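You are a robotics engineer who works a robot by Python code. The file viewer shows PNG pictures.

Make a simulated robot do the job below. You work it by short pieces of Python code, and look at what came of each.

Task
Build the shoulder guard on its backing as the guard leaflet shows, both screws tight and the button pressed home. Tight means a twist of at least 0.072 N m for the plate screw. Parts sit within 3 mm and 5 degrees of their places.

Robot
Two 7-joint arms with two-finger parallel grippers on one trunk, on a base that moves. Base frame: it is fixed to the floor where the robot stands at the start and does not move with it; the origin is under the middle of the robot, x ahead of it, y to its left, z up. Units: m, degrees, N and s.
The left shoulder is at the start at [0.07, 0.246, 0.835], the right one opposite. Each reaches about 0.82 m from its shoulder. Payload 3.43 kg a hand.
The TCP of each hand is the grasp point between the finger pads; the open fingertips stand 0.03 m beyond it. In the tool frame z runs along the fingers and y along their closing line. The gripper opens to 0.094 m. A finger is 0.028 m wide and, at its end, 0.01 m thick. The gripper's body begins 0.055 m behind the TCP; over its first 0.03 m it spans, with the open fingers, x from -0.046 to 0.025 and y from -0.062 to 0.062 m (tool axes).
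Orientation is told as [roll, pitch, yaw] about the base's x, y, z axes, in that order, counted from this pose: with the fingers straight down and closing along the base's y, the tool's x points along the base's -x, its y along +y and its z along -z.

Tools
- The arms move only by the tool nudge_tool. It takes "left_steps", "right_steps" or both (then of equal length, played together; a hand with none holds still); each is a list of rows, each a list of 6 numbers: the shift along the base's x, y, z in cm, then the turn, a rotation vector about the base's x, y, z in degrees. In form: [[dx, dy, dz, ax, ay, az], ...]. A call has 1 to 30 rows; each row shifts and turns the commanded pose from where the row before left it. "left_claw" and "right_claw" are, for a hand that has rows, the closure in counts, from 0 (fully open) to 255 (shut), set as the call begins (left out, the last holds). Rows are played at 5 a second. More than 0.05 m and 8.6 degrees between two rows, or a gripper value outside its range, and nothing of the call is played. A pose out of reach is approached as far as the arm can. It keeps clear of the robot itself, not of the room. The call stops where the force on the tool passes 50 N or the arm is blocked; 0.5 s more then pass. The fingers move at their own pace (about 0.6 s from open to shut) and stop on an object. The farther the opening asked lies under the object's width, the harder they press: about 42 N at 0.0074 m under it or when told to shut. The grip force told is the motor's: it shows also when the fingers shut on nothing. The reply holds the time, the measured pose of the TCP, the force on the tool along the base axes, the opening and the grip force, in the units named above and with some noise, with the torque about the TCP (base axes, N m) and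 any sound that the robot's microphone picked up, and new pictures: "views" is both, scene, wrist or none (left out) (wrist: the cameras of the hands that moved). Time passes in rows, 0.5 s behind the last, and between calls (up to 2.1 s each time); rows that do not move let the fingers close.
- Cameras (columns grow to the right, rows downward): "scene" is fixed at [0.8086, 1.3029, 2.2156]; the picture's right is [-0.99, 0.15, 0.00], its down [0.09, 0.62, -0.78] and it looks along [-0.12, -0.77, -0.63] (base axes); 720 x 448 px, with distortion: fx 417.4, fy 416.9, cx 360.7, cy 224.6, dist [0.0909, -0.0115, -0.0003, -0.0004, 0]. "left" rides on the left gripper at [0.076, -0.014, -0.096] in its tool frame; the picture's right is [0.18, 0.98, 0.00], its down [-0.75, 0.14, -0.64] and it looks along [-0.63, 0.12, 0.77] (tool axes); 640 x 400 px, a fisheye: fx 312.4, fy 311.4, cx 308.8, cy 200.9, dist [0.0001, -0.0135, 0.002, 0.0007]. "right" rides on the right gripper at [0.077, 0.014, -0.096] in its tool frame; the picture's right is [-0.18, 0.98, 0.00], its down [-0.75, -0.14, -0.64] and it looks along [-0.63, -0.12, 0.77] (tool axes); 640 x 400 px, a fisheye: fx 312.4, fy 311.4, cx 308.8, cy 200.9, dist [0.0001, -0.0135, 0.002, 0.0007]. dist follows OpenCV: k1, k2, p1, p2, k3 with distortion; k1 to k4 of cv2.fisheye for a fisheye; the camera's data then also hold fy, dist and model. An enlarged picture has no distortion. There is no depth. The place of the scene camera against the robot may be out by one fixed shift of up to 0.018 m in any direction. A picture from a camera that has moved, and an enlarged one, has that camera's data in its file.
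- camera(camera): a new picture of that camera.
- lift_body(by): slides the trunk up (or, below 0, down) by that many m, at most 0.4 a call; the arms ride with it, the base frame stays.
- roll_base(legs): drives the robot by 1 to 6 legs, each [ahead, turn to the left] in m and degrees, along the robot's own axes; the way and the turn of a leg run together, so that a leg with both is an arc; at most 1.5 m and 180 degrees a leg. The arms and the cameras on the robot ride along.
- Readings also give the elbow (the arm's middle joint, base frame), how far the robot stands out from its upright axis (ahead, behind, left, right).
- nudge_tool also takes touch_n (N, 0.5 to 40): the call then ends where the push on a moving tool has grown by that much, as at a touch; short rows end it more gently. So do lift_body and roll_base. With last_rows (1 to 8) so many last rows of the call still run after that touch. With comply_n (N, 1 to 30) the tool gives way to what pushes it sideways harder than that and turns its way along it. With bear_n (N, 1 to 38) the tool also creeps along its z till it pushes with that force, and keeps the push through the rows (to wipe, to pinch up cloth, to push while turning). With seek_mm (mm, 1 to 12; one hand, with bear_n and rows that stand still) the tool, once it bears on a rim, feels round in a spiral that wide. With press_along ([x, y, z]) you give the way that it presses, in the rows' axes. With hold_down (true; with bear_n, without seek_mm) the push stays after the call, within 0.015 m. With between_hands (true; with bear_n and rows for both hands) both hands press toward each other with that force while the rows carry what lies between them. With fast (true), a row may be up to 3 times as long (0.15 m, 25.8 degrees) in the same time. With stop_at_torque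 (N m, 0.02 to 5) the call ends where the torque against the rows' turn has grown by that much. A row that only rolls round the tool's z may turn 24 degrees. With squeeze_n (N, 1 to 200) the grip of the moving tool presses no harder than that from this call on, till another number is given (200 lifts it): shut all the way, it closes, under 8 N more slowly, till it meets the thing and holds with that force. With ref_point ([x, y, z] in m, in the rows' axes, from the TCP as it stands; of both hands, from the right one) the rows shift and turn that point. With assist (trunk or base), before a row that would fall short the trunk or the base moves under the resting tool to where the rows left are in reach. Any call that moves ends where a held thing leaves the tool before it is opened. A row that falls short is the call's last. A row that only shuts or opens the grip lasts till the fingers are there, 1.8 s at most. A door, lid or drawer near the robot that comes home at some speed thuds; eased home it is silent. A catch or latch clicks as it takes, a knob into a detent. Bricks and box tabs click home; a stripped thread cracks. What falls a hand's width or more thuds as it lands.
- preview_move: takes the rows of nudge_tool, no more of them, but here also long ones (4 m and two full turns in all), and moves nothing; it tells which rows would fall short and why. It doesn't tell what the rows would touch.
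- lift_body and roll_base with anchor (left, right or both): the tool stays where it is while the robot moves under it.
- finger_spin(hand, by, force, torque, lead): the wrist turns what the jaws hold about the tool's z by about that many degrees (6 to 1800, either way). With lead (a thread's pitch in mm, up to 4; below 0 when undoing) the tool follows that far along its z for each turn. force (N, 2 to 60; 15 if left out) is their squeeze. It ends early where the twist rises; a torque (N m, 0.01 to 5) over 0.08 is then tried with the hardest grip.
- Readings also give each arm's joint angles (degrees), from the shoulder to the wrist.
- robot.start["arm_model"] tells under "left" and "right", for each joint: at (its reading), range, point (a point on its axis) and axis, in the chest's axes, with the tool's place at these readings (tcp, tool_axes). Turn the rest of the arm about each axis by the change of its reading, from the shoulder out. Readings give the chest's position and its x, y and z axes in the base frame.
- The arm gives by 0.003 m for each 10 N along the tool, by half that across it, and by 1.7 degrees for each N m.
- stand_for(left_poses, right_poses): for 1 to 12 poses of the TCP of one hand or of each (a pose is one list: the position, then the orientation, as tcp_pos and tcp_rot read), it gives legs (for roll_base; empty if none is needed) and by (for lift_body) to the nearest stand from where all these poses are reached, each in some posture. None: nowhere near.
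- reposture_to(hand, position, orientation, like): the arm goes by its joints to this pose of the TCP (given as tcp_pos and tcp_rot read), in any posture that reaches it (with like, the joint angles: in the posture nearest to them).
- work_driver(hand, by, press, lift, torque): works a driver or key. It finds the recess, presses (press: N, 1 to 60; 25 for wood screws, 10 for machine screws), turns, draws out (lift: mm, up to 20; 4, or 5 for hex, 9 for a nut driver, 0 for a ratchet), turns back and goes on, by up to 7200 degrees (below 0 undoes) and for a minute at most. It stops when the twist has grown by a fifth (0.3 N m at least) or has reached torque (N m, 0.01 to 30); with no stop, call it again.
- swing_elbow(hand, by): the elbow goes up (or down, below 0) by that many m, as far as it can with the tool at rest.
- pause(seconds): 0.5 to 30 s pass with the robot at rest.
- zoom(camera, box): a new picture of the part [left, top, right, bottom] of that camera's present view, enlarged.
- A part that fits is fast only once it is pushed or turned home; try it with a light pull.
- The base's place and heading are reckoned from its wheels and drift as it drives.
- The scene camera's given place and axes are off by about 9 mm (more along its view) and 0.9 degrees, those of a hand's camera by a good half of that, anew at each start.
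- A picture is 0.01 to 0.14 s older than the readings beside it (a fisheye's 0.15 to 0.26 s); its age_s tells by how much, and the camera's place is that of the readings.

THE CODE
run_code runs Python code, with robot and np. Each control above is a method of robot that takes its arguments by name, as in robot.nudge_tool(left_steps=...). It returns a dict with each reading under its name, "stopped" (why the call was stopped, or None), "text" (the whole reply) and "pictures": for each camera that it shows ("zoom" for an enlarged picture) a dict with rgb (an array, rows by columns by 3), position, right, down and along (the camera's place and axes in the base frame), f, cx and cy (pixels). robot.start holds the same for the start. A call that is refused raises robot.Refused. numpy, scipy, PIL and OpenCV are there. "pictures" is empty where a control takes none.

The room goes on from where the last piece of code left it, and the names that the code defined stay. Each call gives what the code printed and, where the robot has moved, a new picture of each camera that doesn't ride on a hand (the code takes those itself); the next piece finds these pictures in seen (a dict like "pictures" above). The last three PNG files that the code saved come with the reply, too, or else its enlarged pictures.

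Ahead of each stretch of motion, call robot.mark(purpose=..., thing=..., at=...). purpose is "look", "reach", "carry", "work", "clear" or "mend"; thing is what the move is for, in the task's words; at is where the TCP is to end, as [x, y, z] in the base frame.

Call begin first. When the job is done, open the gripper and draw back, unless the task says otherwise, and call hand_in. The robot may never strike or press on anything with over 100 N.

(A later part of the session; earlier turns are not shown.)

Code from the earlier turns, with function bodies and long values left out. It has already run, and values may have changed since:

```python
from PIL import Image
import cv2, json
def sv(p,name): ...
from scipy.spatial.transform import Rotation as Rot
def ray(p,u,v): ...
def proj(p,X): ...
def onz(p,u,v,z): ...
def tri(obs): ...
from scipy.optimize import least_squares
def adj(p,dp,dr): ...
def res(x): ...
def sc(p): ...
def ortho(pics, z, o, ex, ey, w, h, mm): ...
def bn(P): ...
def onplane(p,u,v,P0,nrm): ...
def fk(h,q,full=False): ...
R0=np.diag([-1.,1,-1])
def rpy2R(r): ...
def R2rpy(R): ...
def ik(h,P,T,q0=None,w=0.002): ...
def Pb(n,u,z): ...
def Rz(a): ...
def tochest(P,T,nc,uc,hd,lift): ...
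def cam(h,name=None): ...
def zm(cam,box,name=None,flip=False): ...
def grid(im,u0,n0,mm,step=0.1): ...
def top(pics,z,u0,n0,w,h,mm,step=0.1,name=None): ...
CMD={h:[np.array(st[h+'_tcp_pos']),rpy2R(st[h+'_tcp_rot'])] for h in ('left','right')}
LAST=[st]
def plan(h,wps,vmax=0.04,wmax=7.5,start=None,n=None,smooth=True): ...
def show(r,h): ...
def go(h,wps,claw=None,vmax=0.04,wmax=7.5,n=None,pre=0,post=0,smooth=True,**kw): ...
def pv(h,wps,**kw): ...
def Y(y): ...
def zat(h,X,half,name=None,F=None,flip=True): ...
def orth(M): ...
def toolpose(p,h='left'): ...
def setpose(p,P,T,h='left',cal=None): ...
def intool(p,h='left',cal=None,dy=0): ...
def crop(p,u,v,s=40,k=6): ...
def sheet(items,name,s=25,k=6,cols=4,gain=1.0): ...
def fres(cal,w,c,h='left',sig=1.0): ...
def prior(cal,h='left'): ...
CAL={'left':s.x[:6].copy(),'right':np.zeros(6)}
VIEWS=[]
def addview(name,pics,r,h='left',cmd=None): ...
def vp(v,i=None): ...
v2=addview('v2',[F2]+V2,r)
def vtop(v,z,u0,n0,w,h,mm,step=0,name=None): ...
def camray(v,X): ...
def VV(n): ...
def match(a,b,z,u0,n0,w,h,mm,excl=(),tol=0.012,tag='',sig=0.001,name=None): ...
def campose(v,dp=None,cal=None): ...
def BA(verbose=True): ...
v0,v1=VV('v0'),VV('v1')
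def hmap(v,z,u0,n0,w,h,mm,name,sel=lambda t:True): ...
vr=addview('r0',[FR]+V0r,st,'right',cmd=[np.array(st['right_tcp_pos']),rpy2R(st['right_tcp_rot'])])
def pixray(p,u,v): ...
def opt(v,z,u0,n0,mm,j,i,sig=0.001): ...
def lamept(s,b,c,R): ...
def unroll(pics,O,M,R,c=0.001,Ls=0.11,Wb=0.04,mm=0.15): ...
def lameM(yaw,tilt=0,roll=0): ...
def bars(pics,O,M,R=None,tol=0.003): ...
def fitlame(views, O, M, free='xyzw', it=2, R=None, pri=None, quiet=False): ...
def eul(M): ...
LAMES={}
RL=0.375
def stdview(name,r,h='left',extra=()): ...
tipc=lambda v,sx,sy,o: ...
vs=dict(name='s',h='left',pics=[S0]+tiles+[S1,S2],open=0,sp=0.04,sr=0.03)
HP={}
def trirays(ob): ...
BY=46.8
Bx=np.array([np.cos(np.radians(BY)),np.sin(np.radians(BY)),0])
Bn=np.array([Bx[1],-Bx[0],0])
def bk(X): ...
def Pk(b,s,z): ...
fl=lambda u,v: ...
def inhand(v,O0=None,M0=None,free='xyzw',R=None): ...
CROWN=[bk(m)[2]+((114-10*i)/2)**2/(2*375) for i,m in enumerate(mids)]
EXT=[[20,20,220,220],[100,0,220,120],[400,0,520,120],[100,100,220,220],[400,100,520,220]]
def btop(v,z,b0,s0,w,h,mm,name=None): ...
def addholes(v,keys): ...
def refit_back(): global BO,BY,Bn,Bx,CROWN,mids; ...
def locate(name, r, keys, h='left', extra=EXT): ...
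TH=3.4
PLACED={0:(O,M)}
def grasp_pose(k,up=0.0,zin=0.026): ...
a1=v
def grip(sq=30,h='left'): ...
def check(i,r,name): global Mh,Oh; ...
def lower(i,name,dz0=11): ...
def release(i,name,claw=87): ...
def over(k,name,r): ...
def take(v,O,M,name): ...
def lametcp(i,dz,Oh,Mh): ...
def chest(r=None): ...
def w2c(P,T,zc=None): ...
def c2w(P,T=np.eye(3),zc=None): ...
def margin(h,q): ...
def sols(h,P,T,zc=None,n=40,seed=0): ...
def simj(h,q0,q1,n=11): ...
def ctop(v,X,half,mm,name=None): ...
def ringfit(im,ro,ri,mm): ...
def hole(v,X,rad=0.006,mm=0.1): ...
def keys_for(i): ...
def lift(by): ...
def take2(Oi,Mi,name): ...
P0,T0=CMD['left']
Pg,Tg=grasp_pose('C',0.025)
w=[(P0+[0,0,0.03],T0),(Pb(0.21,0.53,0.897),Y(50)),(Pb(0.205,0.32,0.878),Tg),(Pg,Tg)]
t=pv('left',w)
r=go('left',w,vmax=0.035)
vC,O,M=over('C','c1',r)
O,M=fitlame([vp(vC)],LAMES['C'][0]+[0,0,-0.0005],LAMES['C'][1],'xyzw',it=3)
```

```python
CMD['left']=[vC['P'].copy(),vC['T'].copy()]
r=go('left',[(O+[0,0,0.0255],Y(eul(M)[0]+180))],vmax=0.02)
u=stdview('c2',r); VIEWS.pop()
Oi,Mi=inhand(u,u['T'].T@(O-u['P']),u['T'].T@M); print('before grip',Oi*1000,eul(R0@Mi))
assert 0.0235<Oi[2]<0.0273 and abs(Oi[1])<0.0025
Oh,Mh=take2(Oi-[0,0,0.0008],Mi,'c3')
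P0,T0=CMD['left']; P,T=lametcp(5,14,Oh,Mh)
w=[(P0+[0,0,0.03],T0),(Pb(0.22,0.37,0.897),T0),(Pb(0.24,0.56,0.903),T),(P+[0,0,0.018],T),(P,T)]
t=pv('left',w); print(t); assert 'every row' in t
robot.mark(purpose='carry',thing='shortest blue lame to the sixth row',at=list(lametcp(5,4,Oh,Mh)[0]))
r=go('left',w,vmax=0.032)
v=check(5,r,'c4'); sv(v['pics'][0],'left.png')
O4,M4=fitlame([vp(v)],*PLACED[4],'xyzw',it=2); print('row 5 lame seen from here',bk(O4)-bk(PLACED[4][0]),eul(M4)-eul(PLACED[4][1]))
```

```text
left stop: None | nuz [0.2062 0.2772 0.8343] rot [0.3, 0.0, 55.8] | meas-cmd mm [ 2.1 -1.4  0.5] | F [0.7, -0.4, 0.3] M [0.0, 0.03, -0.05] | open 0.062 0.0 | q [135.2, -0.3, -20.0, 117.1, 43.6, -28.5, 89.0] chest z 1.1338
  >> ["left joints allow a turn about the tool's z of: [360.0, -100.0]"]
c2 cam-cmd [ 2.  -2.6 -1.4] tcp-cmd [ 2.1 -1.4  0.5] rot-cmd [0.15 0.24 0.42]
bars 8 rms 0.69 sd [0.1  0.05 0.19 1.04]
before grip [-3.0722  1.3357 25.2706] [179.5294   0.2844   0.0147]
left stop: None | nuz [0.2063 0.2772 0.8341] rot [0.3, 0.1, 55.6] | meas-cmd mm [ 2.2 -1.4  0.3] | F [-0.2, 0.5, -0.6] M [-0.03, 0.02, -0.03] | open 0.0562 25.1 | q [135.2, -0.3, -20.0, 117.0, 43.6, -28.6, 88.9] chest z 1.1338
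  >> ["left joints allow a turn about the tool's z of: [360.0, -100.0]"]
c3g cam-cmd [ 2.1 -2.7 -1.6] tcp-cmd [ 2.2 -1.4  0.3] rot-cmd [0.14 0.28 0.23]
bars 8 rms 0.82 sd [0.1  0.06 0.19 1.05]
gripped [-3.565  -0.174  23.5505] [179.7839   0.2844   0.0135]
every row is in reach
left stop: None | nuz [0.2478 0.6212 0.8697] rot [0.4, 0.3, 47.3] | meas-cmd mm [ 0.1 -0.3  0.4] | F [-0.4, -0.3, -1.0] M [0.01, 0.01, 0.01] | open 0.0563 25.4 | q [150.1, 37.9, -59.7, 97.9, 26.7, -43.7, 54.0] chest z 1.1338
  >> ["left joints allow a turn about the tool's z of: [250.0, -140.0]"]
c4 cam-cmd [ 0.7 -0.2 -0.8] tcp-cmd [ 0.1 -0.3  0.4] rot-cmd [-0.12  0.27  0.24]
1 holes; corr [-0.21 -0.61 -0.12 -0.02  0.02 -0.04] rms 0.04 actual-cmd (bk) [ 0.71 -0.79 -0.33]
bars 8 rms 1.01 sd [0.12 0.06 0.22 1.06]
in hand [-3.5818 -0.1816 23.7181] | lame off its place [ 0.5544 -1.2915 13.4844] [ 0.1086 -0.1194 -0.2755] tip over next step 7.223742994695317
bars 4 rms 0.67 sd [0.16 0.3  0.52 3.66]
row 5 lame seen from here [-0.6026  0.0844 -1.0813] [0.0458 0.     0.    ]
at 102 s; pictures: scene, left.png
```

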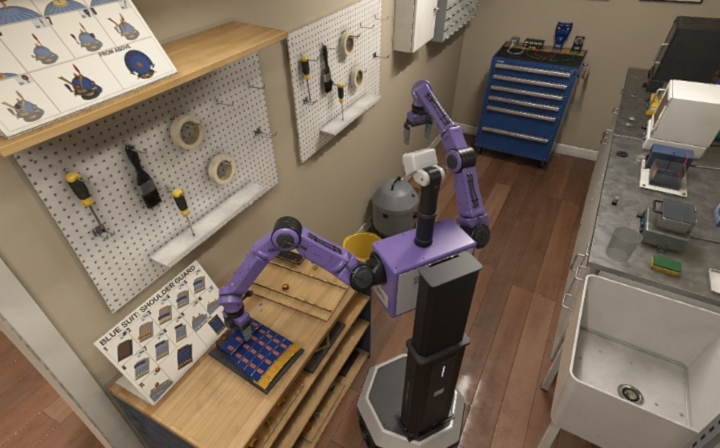

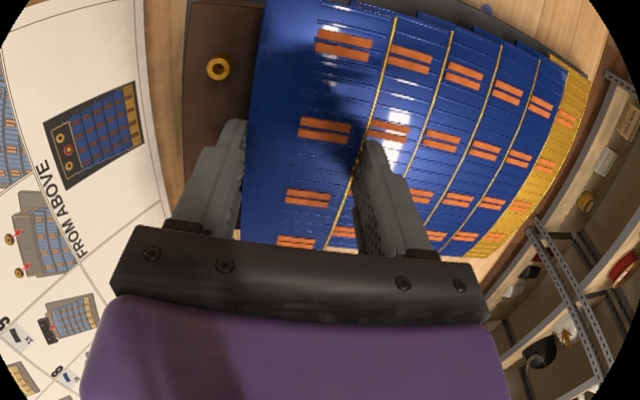

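```python
def lametcp(i,dz,Oh,Mh):
    Md=lameM(BY-180); Od=Pk(36*i-16.0,-0.2,CROWN[i]+TH+dz); T=Md@Mh.T; return Od-T@Oh,T
v=lower(5,'c5',11); sv(v['pics'][4],'z0.png')
```

```text
left stop: stopped in row 7 (left hand): the force on the tool changed by as much as was asked; the commanded pose now lies on the row's line, as far along as the tool got | nuz [0.2483 0.6222 0.8628] rot [0.3, -0.4, 47.3] | meas-cmd mm [0.5 0.6 5.8] | F [0.1, -0.3, 0.6] M [-0.01, 0.01, 0.0] | open 0.0563 25.3 | q [149.3, 38.3, -59.2, 98.1, 26.4, -42.0, 53.4] chest z 1.1337
  >> ["left joints allow a turn about the tool's z of: [250.0, -140.0]", "stopped in row 7 (left hand): the force on the tool changed by as much as was asked; the commanded pose now lies on the row's line, as far along as the tool got"]
c5 cam-cmd [-0.3 -0.4  5.1] tcp-cmd [0.5 0.6 5.8] rot-cmd [ 0.27 -0.29  0.15]
1 holes; corr [-0.62 -0.17 -0.24  0.02  0.03 -0.07] rms 0.04 actual-cmd (bk) [-0.23 -0.46  5.24]
bars 8 rms 1.16 sd [0.11 0.06 0.21 1.16]
in hand [-3.5798 -0.1811 23.6869] | lame off its place [-0.2339 -0.5004  6.7965] [0.2128 0.0226 0.3981] tip over next step 0.5333100260234458
at 104 s; pictures: scene, z0.png
```

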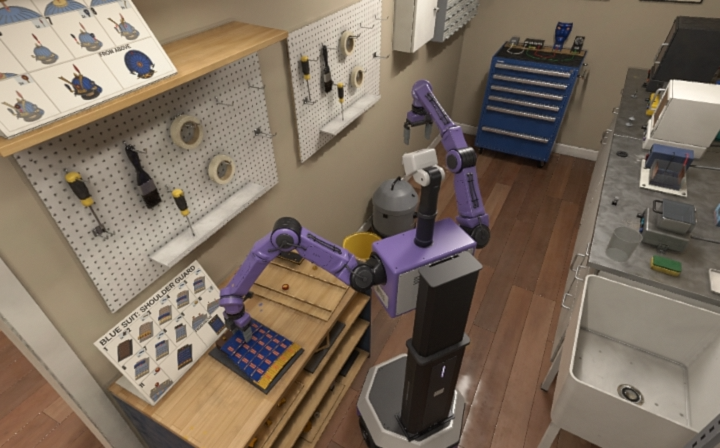

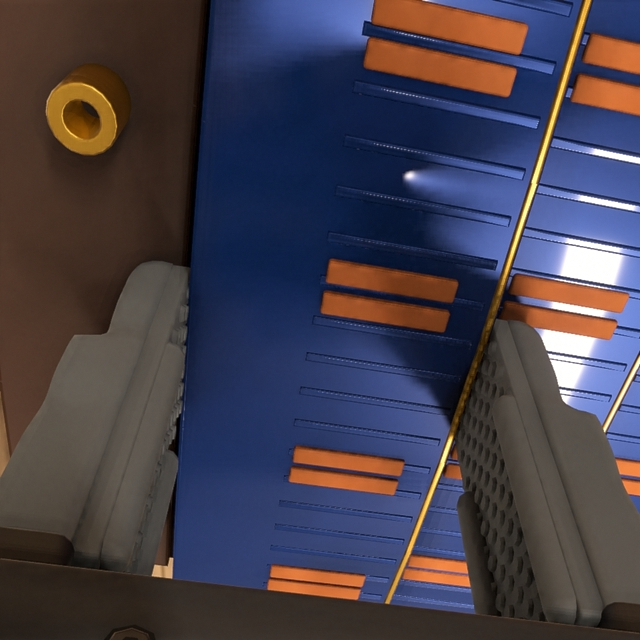

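```python
v=release(5,'c6'); vc6=v
O4,M4=fitlame([vp(v)],*PLACED[4],'xyw',it=2); print('row 5 lame seen from here',bk(O4)-bk(PLACED[4][0]),eul(M4)-eul(PLACED[4][1]))
```

```text
left stop: None | nuz [0.2485 0.6221 0.8628] rot [0.3, -0.4, 47.3] | meas-cmd mm [1.  0.9 0.3] | F [-0.7, 0.7, 0.3] M [-0.01, 0.03, -0.02] | open 0.0624 0.0 | q [149.3, 38.3, -59.2, 98.1, 26.4, -41.9, 53.4] chest z 1.1338
  >> ["left joints allow a turn about the tool's z of: [250.0, -140.0]"]
c6 cam-cmd [ 0.3 -0.1 -0.5] tcp-cmd [1.  0.9 0.3] rot-cmd [-0.01 -0.01 -0.  ]
1 holes; corr [-0.67 -0.12 -0.24  0.03  0.03 -0.08] rms 0.04 actual-cmd (bk) [ 0.16 -0.08 -0.32]
bars 8 rms 1.04 sd [0.11 0.06 0.2  1.13]
seated off [-0.7716 -0.2976  0.3613] [-0.1614  0.      0.    ]
bars 4 rms 0.62 sd [0.08 0.09 1.68]
row 5 lame seen from here [-0.1169 -0.2183  0.    ] [-0.0568  0.      0.    ]
at 105 s; pictures: scene, z0.png, z1.png
```

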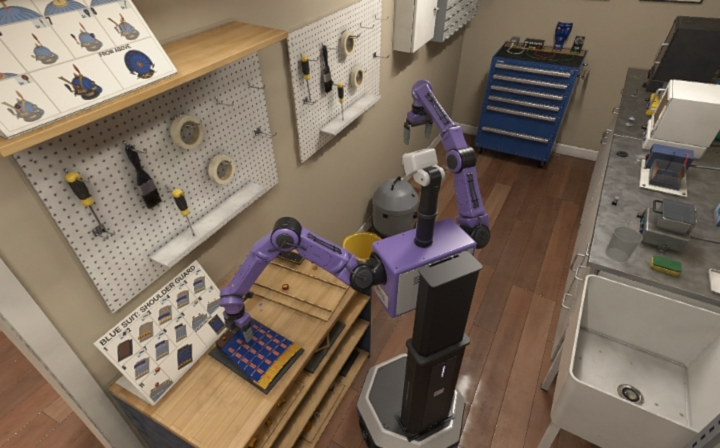

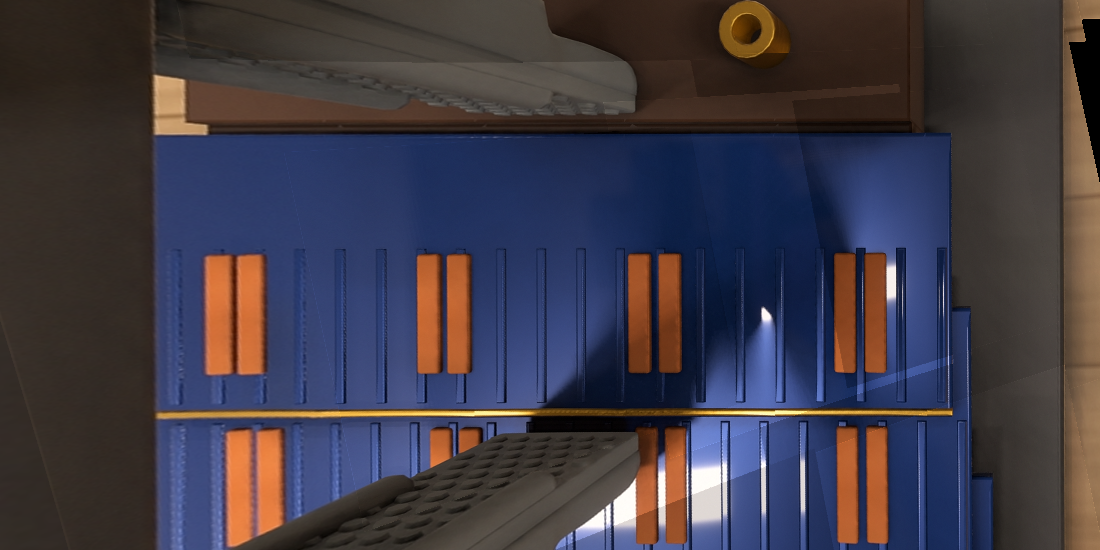

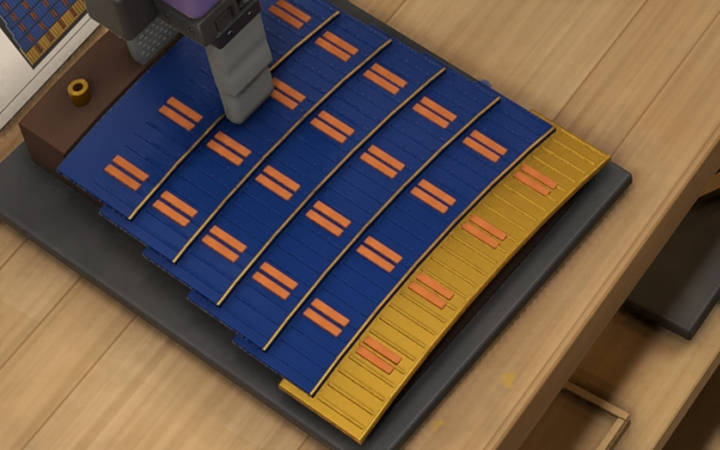

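```python
ims=[vtop(x,0.8058,0.20,0.46,400,900,0.2) for x in (v1,v2,a1)]
Image.fromarray(np.hstack(ims)).save('z0.png')
ims=[vtop(x,0.8058,0.20,0.46,400,900,0.2) for x in (v0,vr,vs)]
Image.fromarray(np.hstack(ims)).save('z1.png')
```

```text
at 105 s; pictures: z0.png, z1.png
```

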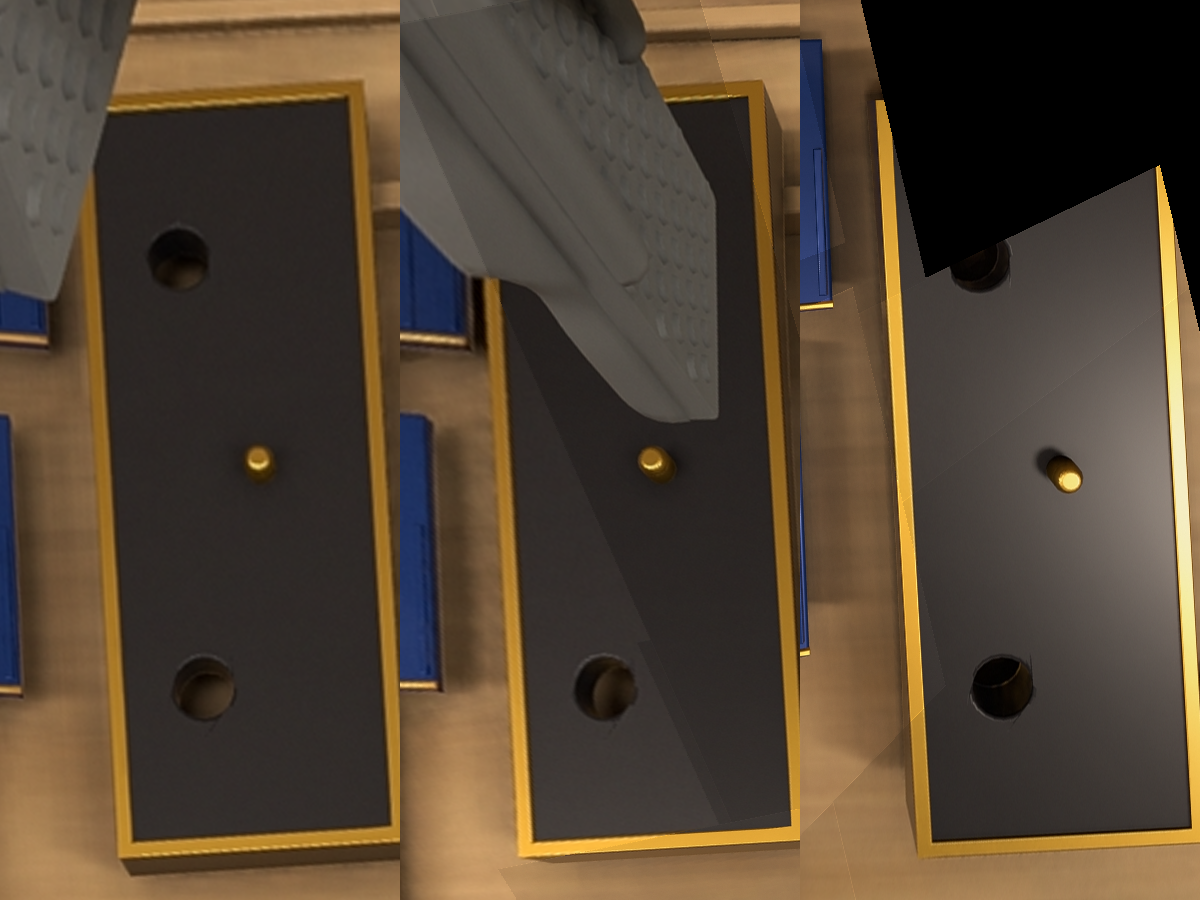

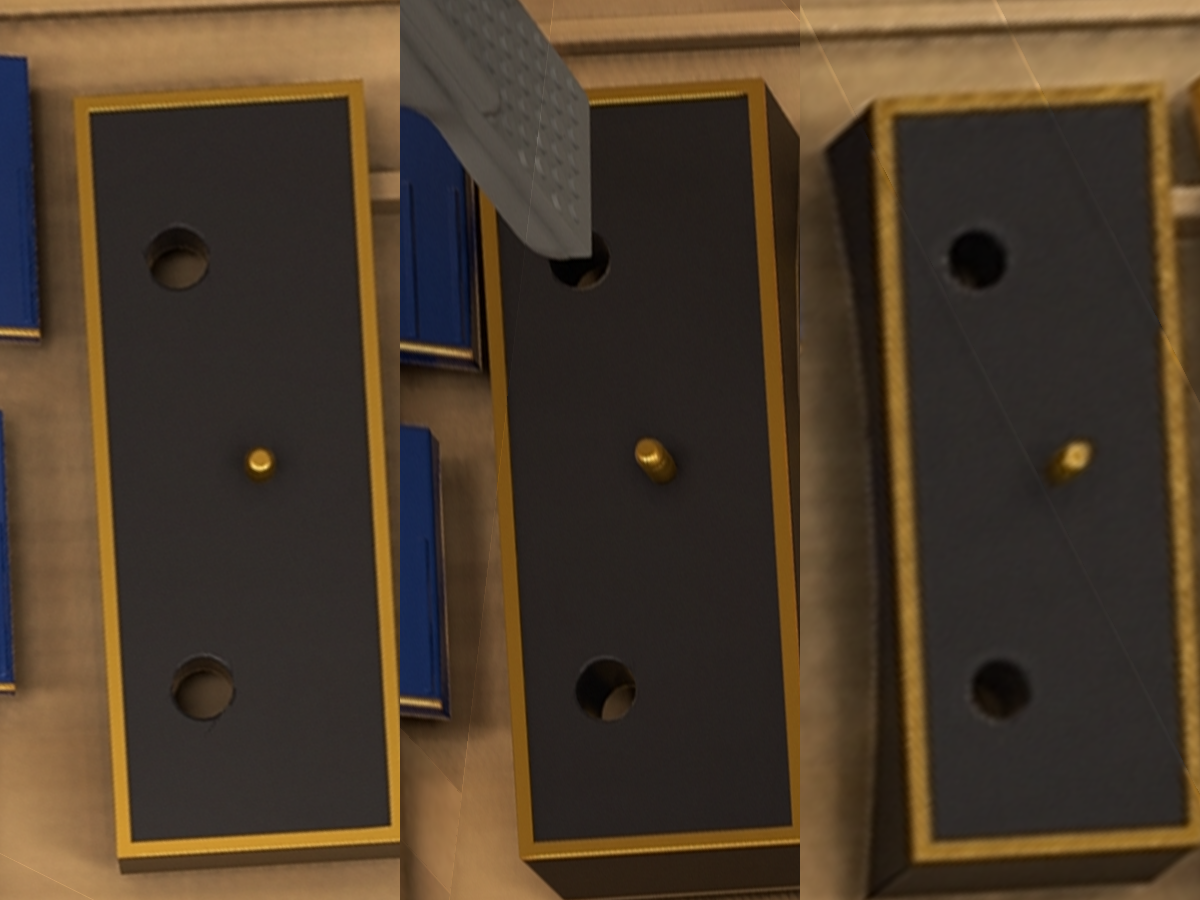

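```python
P0,T0=CMD['left']; Op=Pb(0.366,0.152,0.8058)
w=[(P0+[0,0,0.03],T0),(Pb(0.26,0.52,0.90),Y(35)),(Pb(0.35,0.19,0.88),Y(-30)),(Op+[0,0,0.0245+0.028],Y(-33.7))]
t=pv('left',w+[(Op+[0,0,0.024],Y(-33.7))]); print(t); assert 'every row' in t
robot.mark(purpose='reach',thing='black plate',at=list(Op+[0,0,0.0245]))
r=go('left',w,vmax=0.036,claw=70)
vp1=stdview('p1',r,extra=EXT+[[300,0,480,10],[130,0,310,10],[270,0,370,10]]); sv(vp1['pics'][0],'left.png')
vtop(vp1,0.8058,0.20,0.46,500,900,0.2,name='z0.png'); vtop(vp1,0.79,0.35,0.32,1000,800,0.3,name='z1.png');
```

```text
every row is in reach
left stop: None | nuz [0.3662 0.152  0.8595] rot [0.1, 0.3, -33.9] | meas-cmd mm [ 0.2 -0.   1.2] | F [-0.5, -1.3, -0.7] M [0.02, -0.01, 0.02] | open 0.0683 0.1 | q [115.6, 9.7, -6.3, 62.5, 18.7, -62.1, 44.2] chest z 1.1338
  >> ["left joints allow a turn about the tool's z of: [250.0, -140.0]"]
p1 cam-cmd [1.3 1.4 0.3] tcp-cmd [ 0.2 -0.   1.2] rot-cmd [ 0.27  0.2  -0.28]
at 109 s; pictures: scene, left.png, z0.png, z1.png
```

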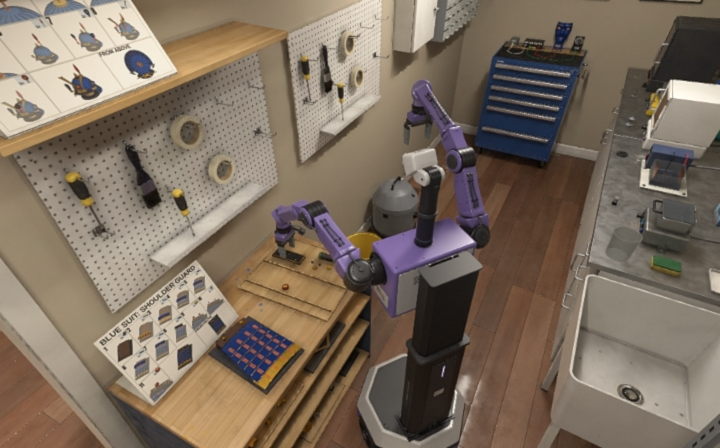

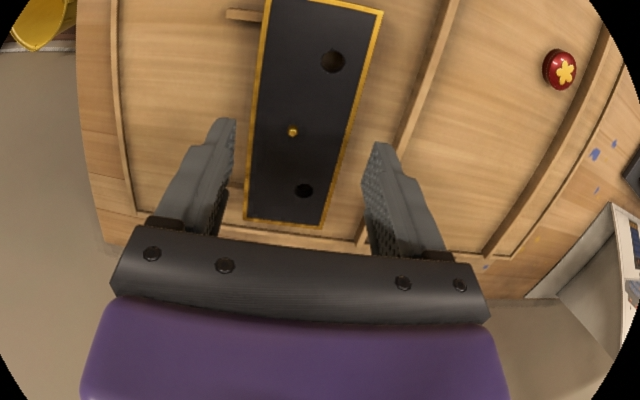

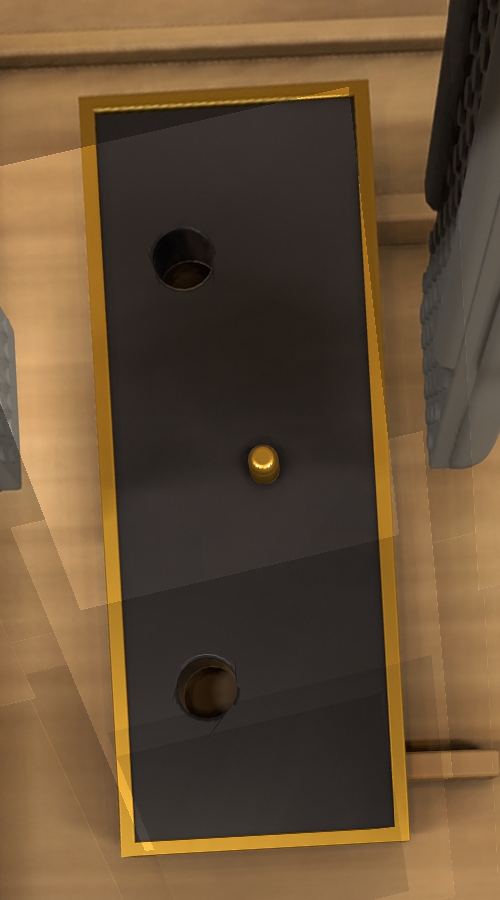

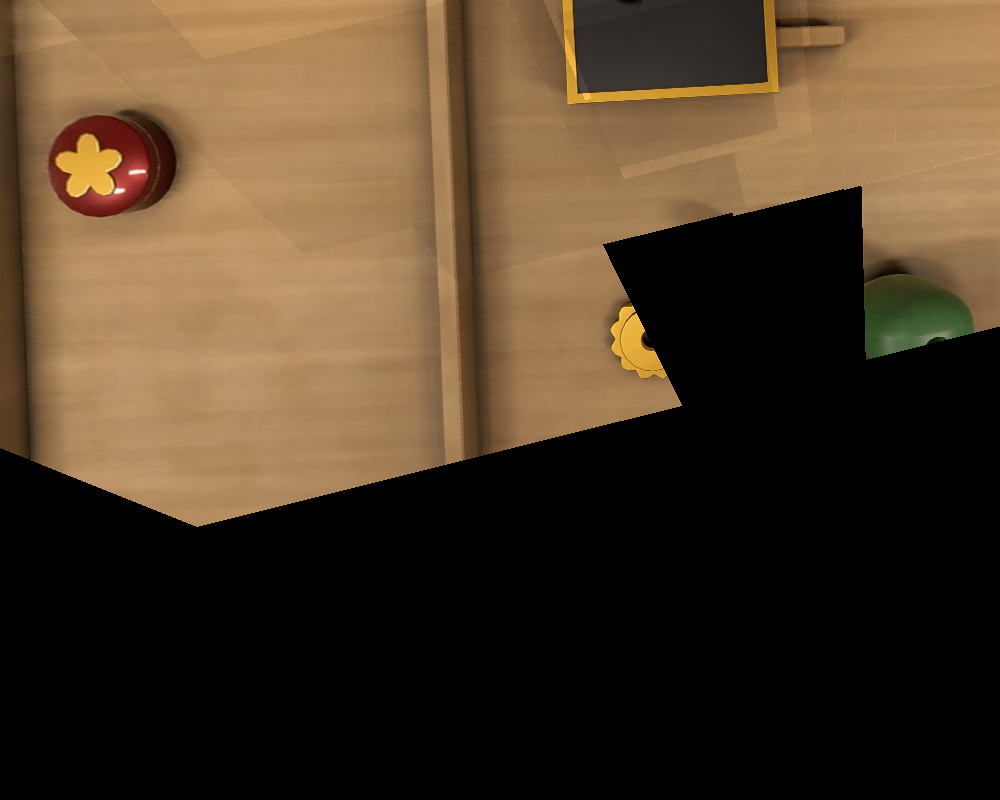

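```python
def planeimg(pics,O,M,La,Lb,mm,c=0):
    a=np.arange(-La,La,mm/1000); b=np.arange(Lb,-Lb,-mm/1000); A,Bb=np.meshgrid(a,b)
    P=np.c_[A.ravel(),Bb.ravel(),np.full(A.size,c)]@M.T+O; out=np.zeros(A.shape+(3,),np.uint8)
    for p in sorted(pics,key=lambda p:p['f']):
        uv=proj(p,P).astype(np.float32); H,W=p['rgb'].shape[:2]
        im=cv2.remap(p['rgb'],uv[:,0].reshape(A.shape),uv[:,1].reshape(A.shape),cv2.INTER_CUBIC)
        m=((uv[:,0]>0)&(uv[:,0]<W-1)&(uv[:,1]>0)&(uv[:,1]<H-1)&((P-p['position'])@p['along']>0)).reshape(A.shape); out[m]=im[m]
    return out,a,b
def fitplate(views,O,M,free='xyzw',it=3,name=None):
    idx=['xyztrw'.index(c) for c in free]
    for _ in range(it):
        ob=[]
        for pics in views:
            im,a,b=planeimg(pics,O,M,0.085,0.036,0.12); f=cv2.GaussianBlur(im.astype(np.float32),(0,0),1); g=(f[...,1]-f[...,2])/(f[...,0]+12); m=g>0.44
            c=pics[0]['position']
            def run(vals,coord,x0):
                k=np.abs(coord-x0)<0.0045; lab,n=__import__('scipy.ndimage').ndimage.label(vals&k)
                for j in range(1,n+1):
                    x=coord[lab==j]
                    if 0.0024<np.ptp(x)<0.0042: return x.mean()
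            for j in range(0,len(a),25):
                if abs(a[j])<0.068:
                    for b0 in (0.0274,-0.0274):
                        x=run(m[:,j],b,b0)
                        if x is not None: ob.append((c,M@[a[j],x,0]+O-c,1,b0))
            for i in range(0,len(b),12):
                if abs(b[i])<0.022:
                    for a0 in (0.0745,-0.0745):
                        x=run(m[i],a,a0)
                        if x is not None: ob.append((c,M@[x,b[i],0]+O-c,0,a0))
        def mk(x):
            d=np.zeros(6); d[idx]=x; return O+M@d[:3], M@Rot.from_rotvec(d[3:]).as_matrix()
        def f(x):
            O2,M2=mk(x); r=[]
            for c,d,k,val in ob:
                cl,dl=M2.T@(c-O2),M2.T@d; X=cl-dl*(cl[2]+0.0002)/dl[2]; r.append((X[k]-val)/0.0001)
            return np.r_[r,x/0.02]
        s=least_squares(f,np.zeros(len(idx)),x_scale=0.001,loss='soft_l1'); O,M=mk(s.x)
    print('edges',len(ob),'ends',sum(o[2]==0 for o in ob),'rms',np.sqrt(np.mean(s.fun[:-len(idx)]**2)).round(2))
    if name:
        im,a,b=planeimg(views[0],O,M,0.095,0.05,0.16,c=-0.0006)
        for x in (-0.043,0.043): cv2.circle(im,(int((x+0.095)/0.00016),int((0.05-0.01)/0.00016)),int(6/0.16),(0,255,0),1)
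        Image.fromarray(im).save(name)
    return O,M
Op,Mp=fitplate([vp(vp1)],Pb(0.3664,0.151,0.8058),lameM(-33.8),name='z0.png'); print(bn(Op),eul(Mp))
O2,M2=fitplate([vp(x) for x in (v0,v1,v2,a1)],Op,Mp,'xyztrw'); print(bn(O2),eul(M2))
CMD['left']=[vp1['P'].copy(),vp1['T'].copy()]
r=go('left',[(Op+[0,0,0.0245],Y(eul(Mp)[0]))],vmax=0.02)
u=stdview('p2',r); VIEWS.pop()
tl_=lambda u:[intool(p,u['h'],CAL[u['h']]) for p in u['pics']]
Oi,Mi=fitplate([tl_(u)],u['T'].T@(Op-u['P']),u['T'].T@Mp,name='z1.png'); print(Oi*1000,eul(R0@Mi))
```

```text
edges 55 ends 31 rms 0.31
[0.3661 0.1511 0.8064] [-33.7706   0.       0.    ]
edges 5 ends 0 rms 0.0
[0.3658 0.152  0.8065] [-33.8144   0.0023   0.001 ]
left stop: None | nuz [0.3657 0.1508 0.8301] rot [-0.1, -0.3, -34.0] | meas-cmd mm [-0.4 -0.4 -0.8] | F [-0.2, -0.4, 0.5] M [0.05, -0.04, -0.01] | open 0.0683 0.1 | q [111.8, 9.5, -5.9, 61.1, 18.2, -58.5, 43.1] chest z 1.1338
  >> ["left joints allow a turn about the tool's z of: [250.0, -140.0]"]
p2 cam-cmd [ 0.5 -1.5 -1.6] tcp-cmd [-0.4 -0.4 -0.8] rot-cmd [-0.19 -0.2  -0.23]
edges 66 ends 24 rms 0.46
[-0.0968  1.9532 23.6532] [0.3887 0.0495 0.2685]
at 110 s; pictures: scene, z0.png, z1.png
```

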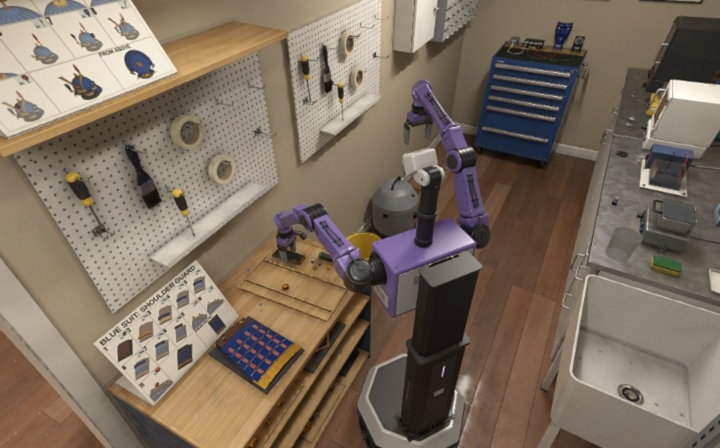

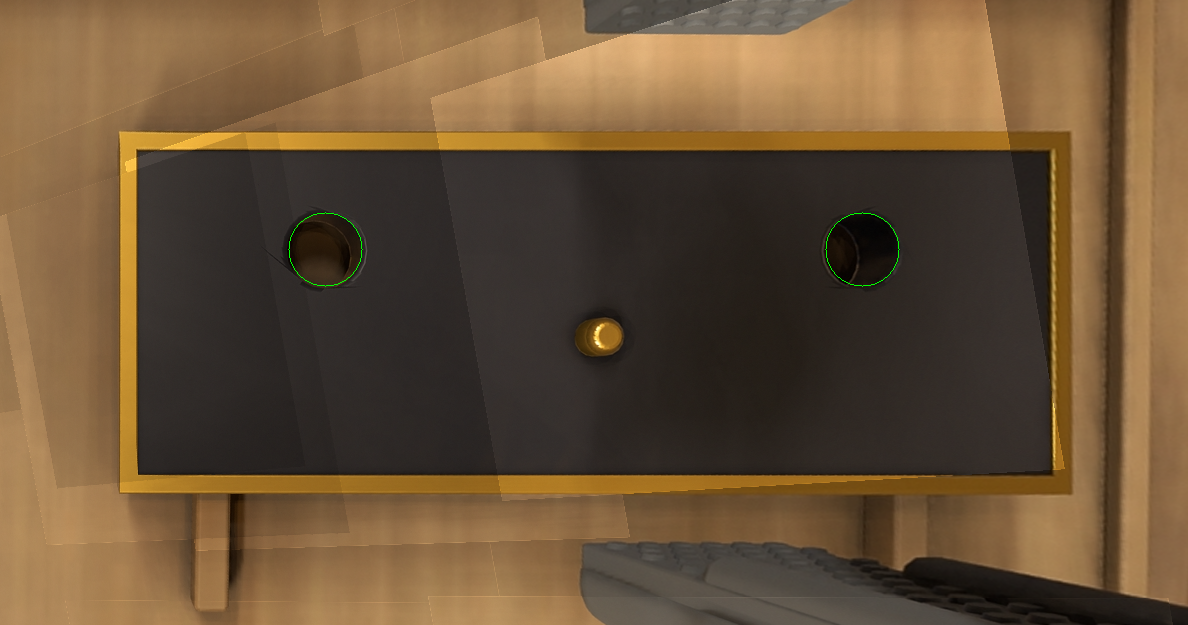

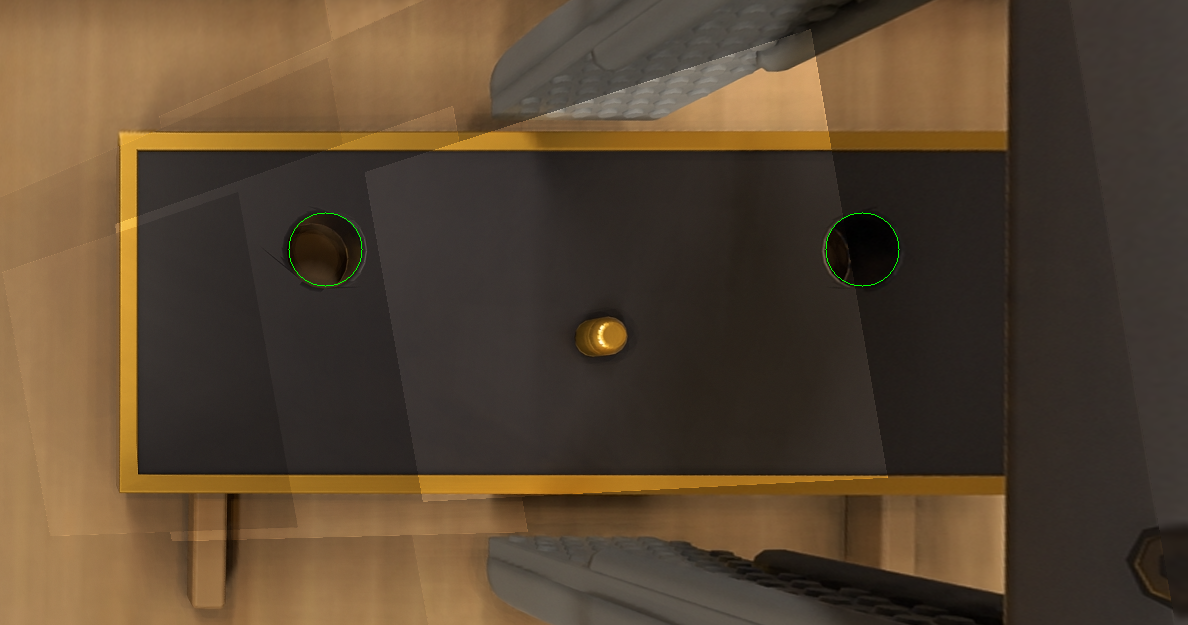

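```python
r=grip(); u=stdview('p3',r); VIEWS.pop()
Oh,Mh=fitplate([tl_(u)],Oi-[0,0.0019,0.0005],Mi); print(Oh*1000,eul(R0@Mh)); assert 0.055<r['left_opening']<0.059
ZP=840.4
def platetcp(dz):
    Md=lameM(BY-180); Od=Pk(200.0,0,ZP+dz); T=Md@Mh.T; return Od-T@Oh,T
P0,T0=CMD['left']; P,T=platetcp(20)
w=[(P0+[0,0,0.03],T0),(Pb(0.33,0.24,0.90),Y(-60)),(Pb(0.27,0.42,0.912),Y(-105)),(Pb(0.255,0.56,0.912),T),(P+[0,0,0.015],T),(P,T)]
t=pv('left',w+[platetcp(0)]); print(t); assert 'every row' in t
robot.mark(purpose='carry',thing='black plate onto the bosses',at=list(platetcp(0)[0]))
r=go('left',w,vmax=0.035,wmax=7)
EXT2=[[20,20,220,220],[400,20,600,220],[100,0,220,120],[400,0,520,120],[100,100,220,220],[400,100,520,220]]
vp4=stdview('p4',r,extra=EXT2); sv(vp4['pics'][0],'left.png')
Oh,Mh=fitplate([tl_(vp4)],Oh,Mh,name='z1.png'); print(Oh*1000,eul(R0@Mh))
for i in (4,3):
    O4,M4=fitlame([vp(vp4)],*PLACED[i],'xyw',it=2); print(i,'seen from here',bk(O4)-bk(PLACED[i][0]),eul(M4)-eul(PLACED[i][1]))
btop(vp4,828,240,110,1100,800,0.2,'z0.png');
```

```text
left stop: None | nuz [0.3658 0.1507 0.83  ] rot [-0.1, -0.1, -34.1] | meas-cmd mm [-0.4 -0.5 -0.9] | F [-0.1, 0.6, 0.1] M [-0.07, -0.02, -0.03] | open 0.0569 28.4 | q [111.7, 9.5, -5.9, 61.1, 18.2, -58.5, 43.1] chest z 1.1338
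  >> ["left joints allow a turn about the tool's z of: [250.0, -140.0]"]
p3 cam-cmd [ 0.6 -1.6 -1.7] tcp-cmd [-0.4 -0.5 -0.9] rot-cmd [-0.15 -0.1  -0.29]
edges 61 ends 25 rms 0.34
[ 0.034  -0.0183 22.6638] [0.123  0.0482 0.2687]
every row is in reach
left stop: None | nuz [0.2817 0.6215 0.8811] rot [-0.1, -0.5, -133.3] | meas-cmd mm [-2.4 -0.1 -2. ] | F [0.8, 0.1, -0.6] M [0.02, 0.02, -0.01] | open 0.0571 28.6 | q [160.5, 45.5, -55.9, 90.2, 4.8, -49.1, -107.2] chest z 1.1339
  >> ["left joints allow a turn about the tool's z of: [70.0, -310.0]"]
p4 cam-cmd [-1.8  0.7 -2.7] tcp-cmd [-2.4 -0.1 -2. ] rot-cmd [-0.19  0.27  0.03]
edges 22 ends 12 rms 0.23
[ 0.0945 -0.0431 22.6413] [-0.0299  0.0475  0.2688]
bars 6 rms 1.4 sd [0.09 0.09 2.68]
4 seen from here [0.1864 0.7132 0.    ] [0.1396 0.     0.    ]
bars 8 rms 1.28 sd [0.08 0.09 1.96]
3 seen from here [0.4989 0.7969 0.    ] [0.113 0.    0.   ]
at 116 s; pictures: scene, left.png, z1.png, z0.png
```

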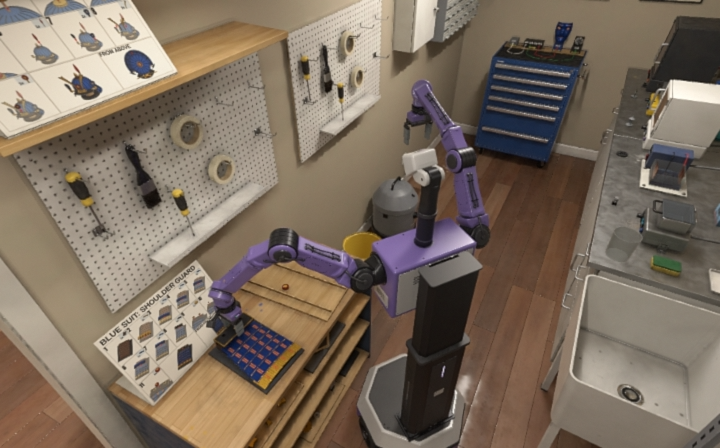

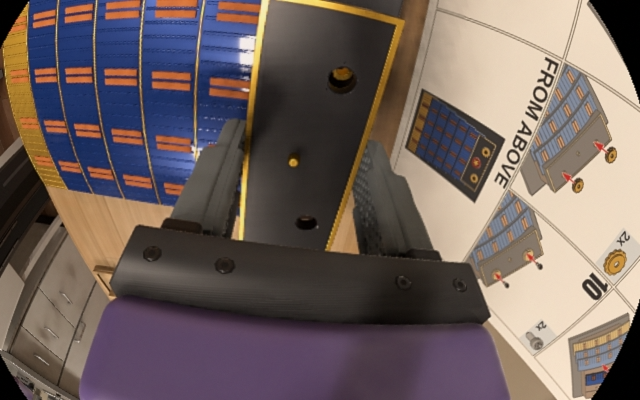

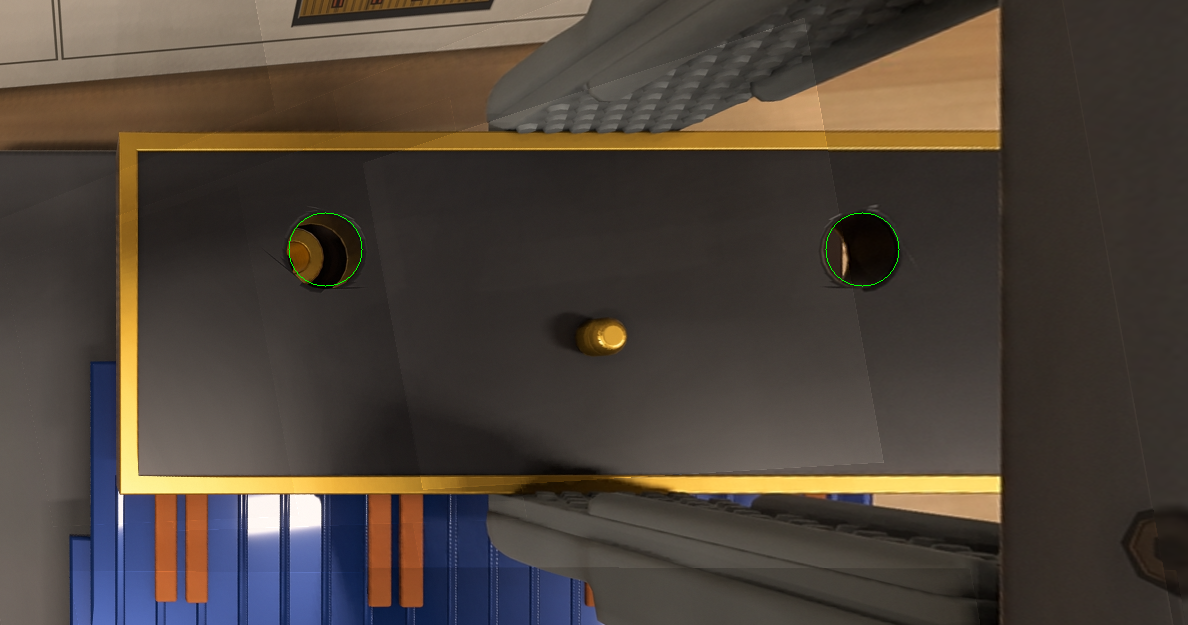

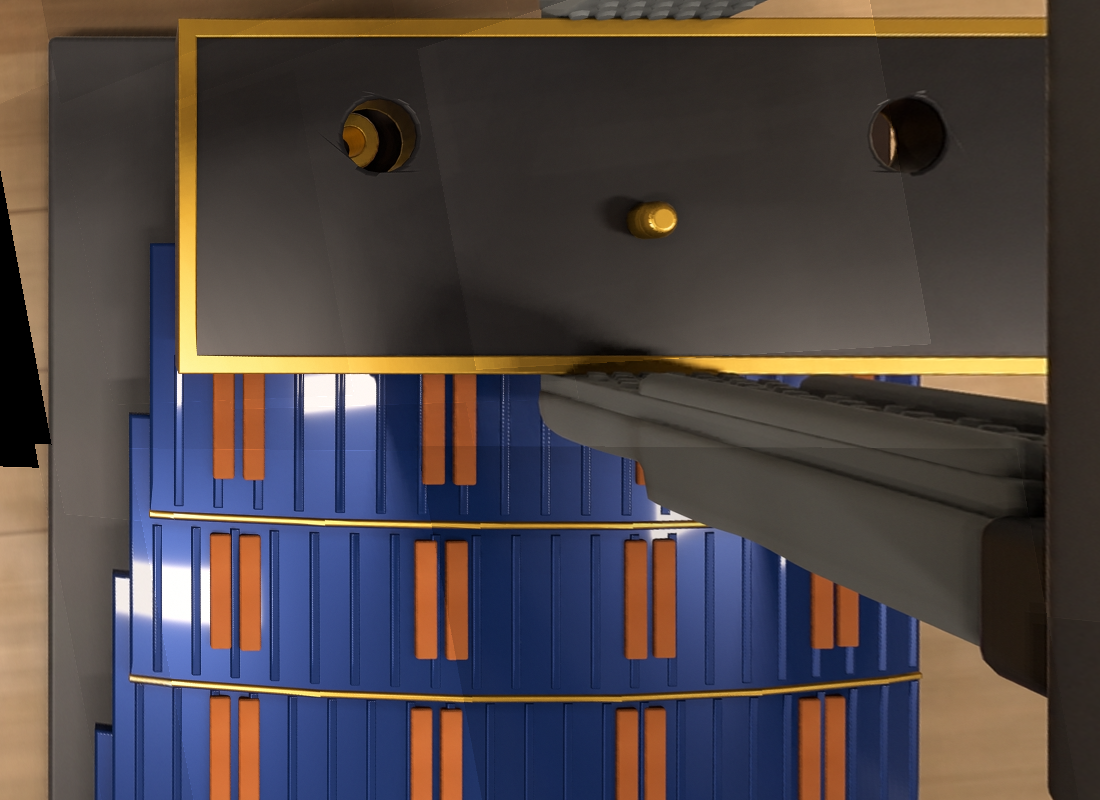

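```python
vp4['pics'].append(zat('left',HP['L',6]['X'],0.012))
def bosscrop(v,k,name):
    im=ctop(v,HP[k,6]['X'],10,0.03); im=np.clip(im*1.6,0,255).astype(np.uint8); c=im.shape[0]//2
    for rr in (5.3,2.8): cv2.circle(im,(c,c),int(rr/0.03),(0,255,0),1)
    cv2.drawMarker(im,(c,c),(0,255,0),cv2.MARKER_CROSS,20,1); Image.fromarray(im).save(name)
bosscrop(vp4,'L','z0.png')
Ow,Mw=vp4['P']+vp4['T']@Oh,vp4['T']@Mh; print(bk(Ow),eul(Mw)-[BY-180,0,0],[bk(Ow+Mw@[x,0.01,-0.01]) for x in (-0.043,0.043)],bk(HP['L',6]['X']))
```

```text
[197.8196  -0.0229 858.1026] [-0.1198 -0.0675 -0.3227] [array([207.8973,  42.8991, 847.8488]), array([207.718 , -43.0993, 848.3332])] [210.0192  42.9048 839.6103]
at 116 s; pictures: z0.png
```

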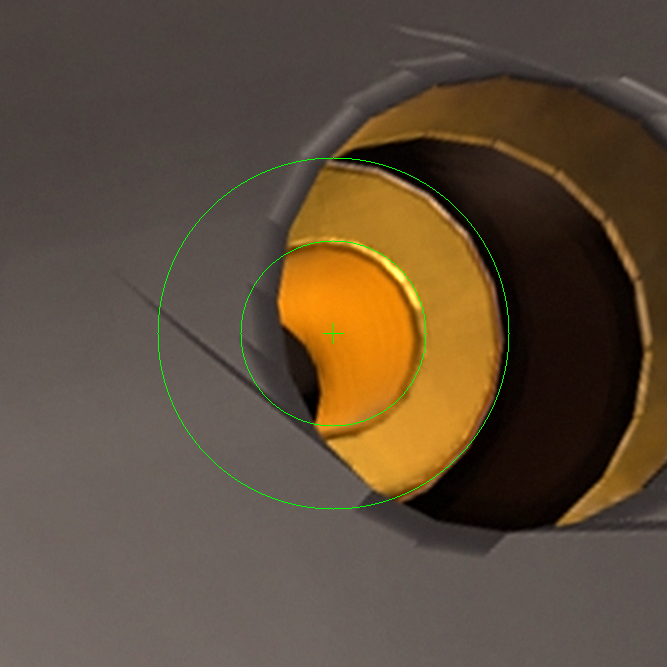

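```python
CMD['left']=[vp4['P']+Bn*0.00015-Bx*0.00015,Rz(-0.1)@vp4['T']]
rows=plan('left',[platetcp(14)],n=2,smooth=False); P,T=platetcp(-2.5)
rows+=plan('left',[(P,T)],n=11,smooth=False,start=platetcp(14))
r=robot.nudge_tool(left_steps=rows,touch_n=4); LAST.append(r); CMD['left']=[P,T]; show(r,'left')
vp5=stdview('p5',r,extra=EXT2)
Oh,Mh=fitplate([tl_(vp5)],Oh,Mh,name='z1.png'); Ow,Mw=vp5['P']+vp5['T']@Oh,vp5['T']@Mh; print(Oh*1000,bk(Ow),eul(Mw)-[BY-180,0,0])
zm('scene',[205,305,285,365],'z0.png');
```

```text
left stop: stopped in row 10 (left hand): the force on the tool changed by as much as was asked; the commanded pose now lies on the row's line, as far along as the tool got | nuz [0.286  0.6205 0.8743] rot [-0.1, -0.1, -133.3] | meas-cmd mm [ 1.9 -1.1 13.8] | F [-0.6, -0.4, -0.1] M [-0.04, 0.07, -0.05] | open 0.0571 27.9 | q [156.3, 45.2, -54.6, 89.5, 8.2, -47.7, -109.5] chest z 1.1334
  >> ["left joints allow a turn about the tool's z of: [70.0, -310.0]", "stopped in row 10 (left hand): the force on the tool changed by as much as was asked; the commanded pose now lies on the row's line, as far along as the tool got"]
p5 cam-cmd [ 1.1 -0.6 11.4] tcp-cmd [ 1.9 -1.1 13.8] rot-cmd [ 0.2  -0.08 -0.14]
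edges 22 ends 12 rms 0.16
[ 0.0508  0.0577 22.7822] [201.6464  -0.649  850.3251] [ 0.0061 -0.0775  0.1997]
at 118 s; pictures: scene, z1.png, z0.png
```

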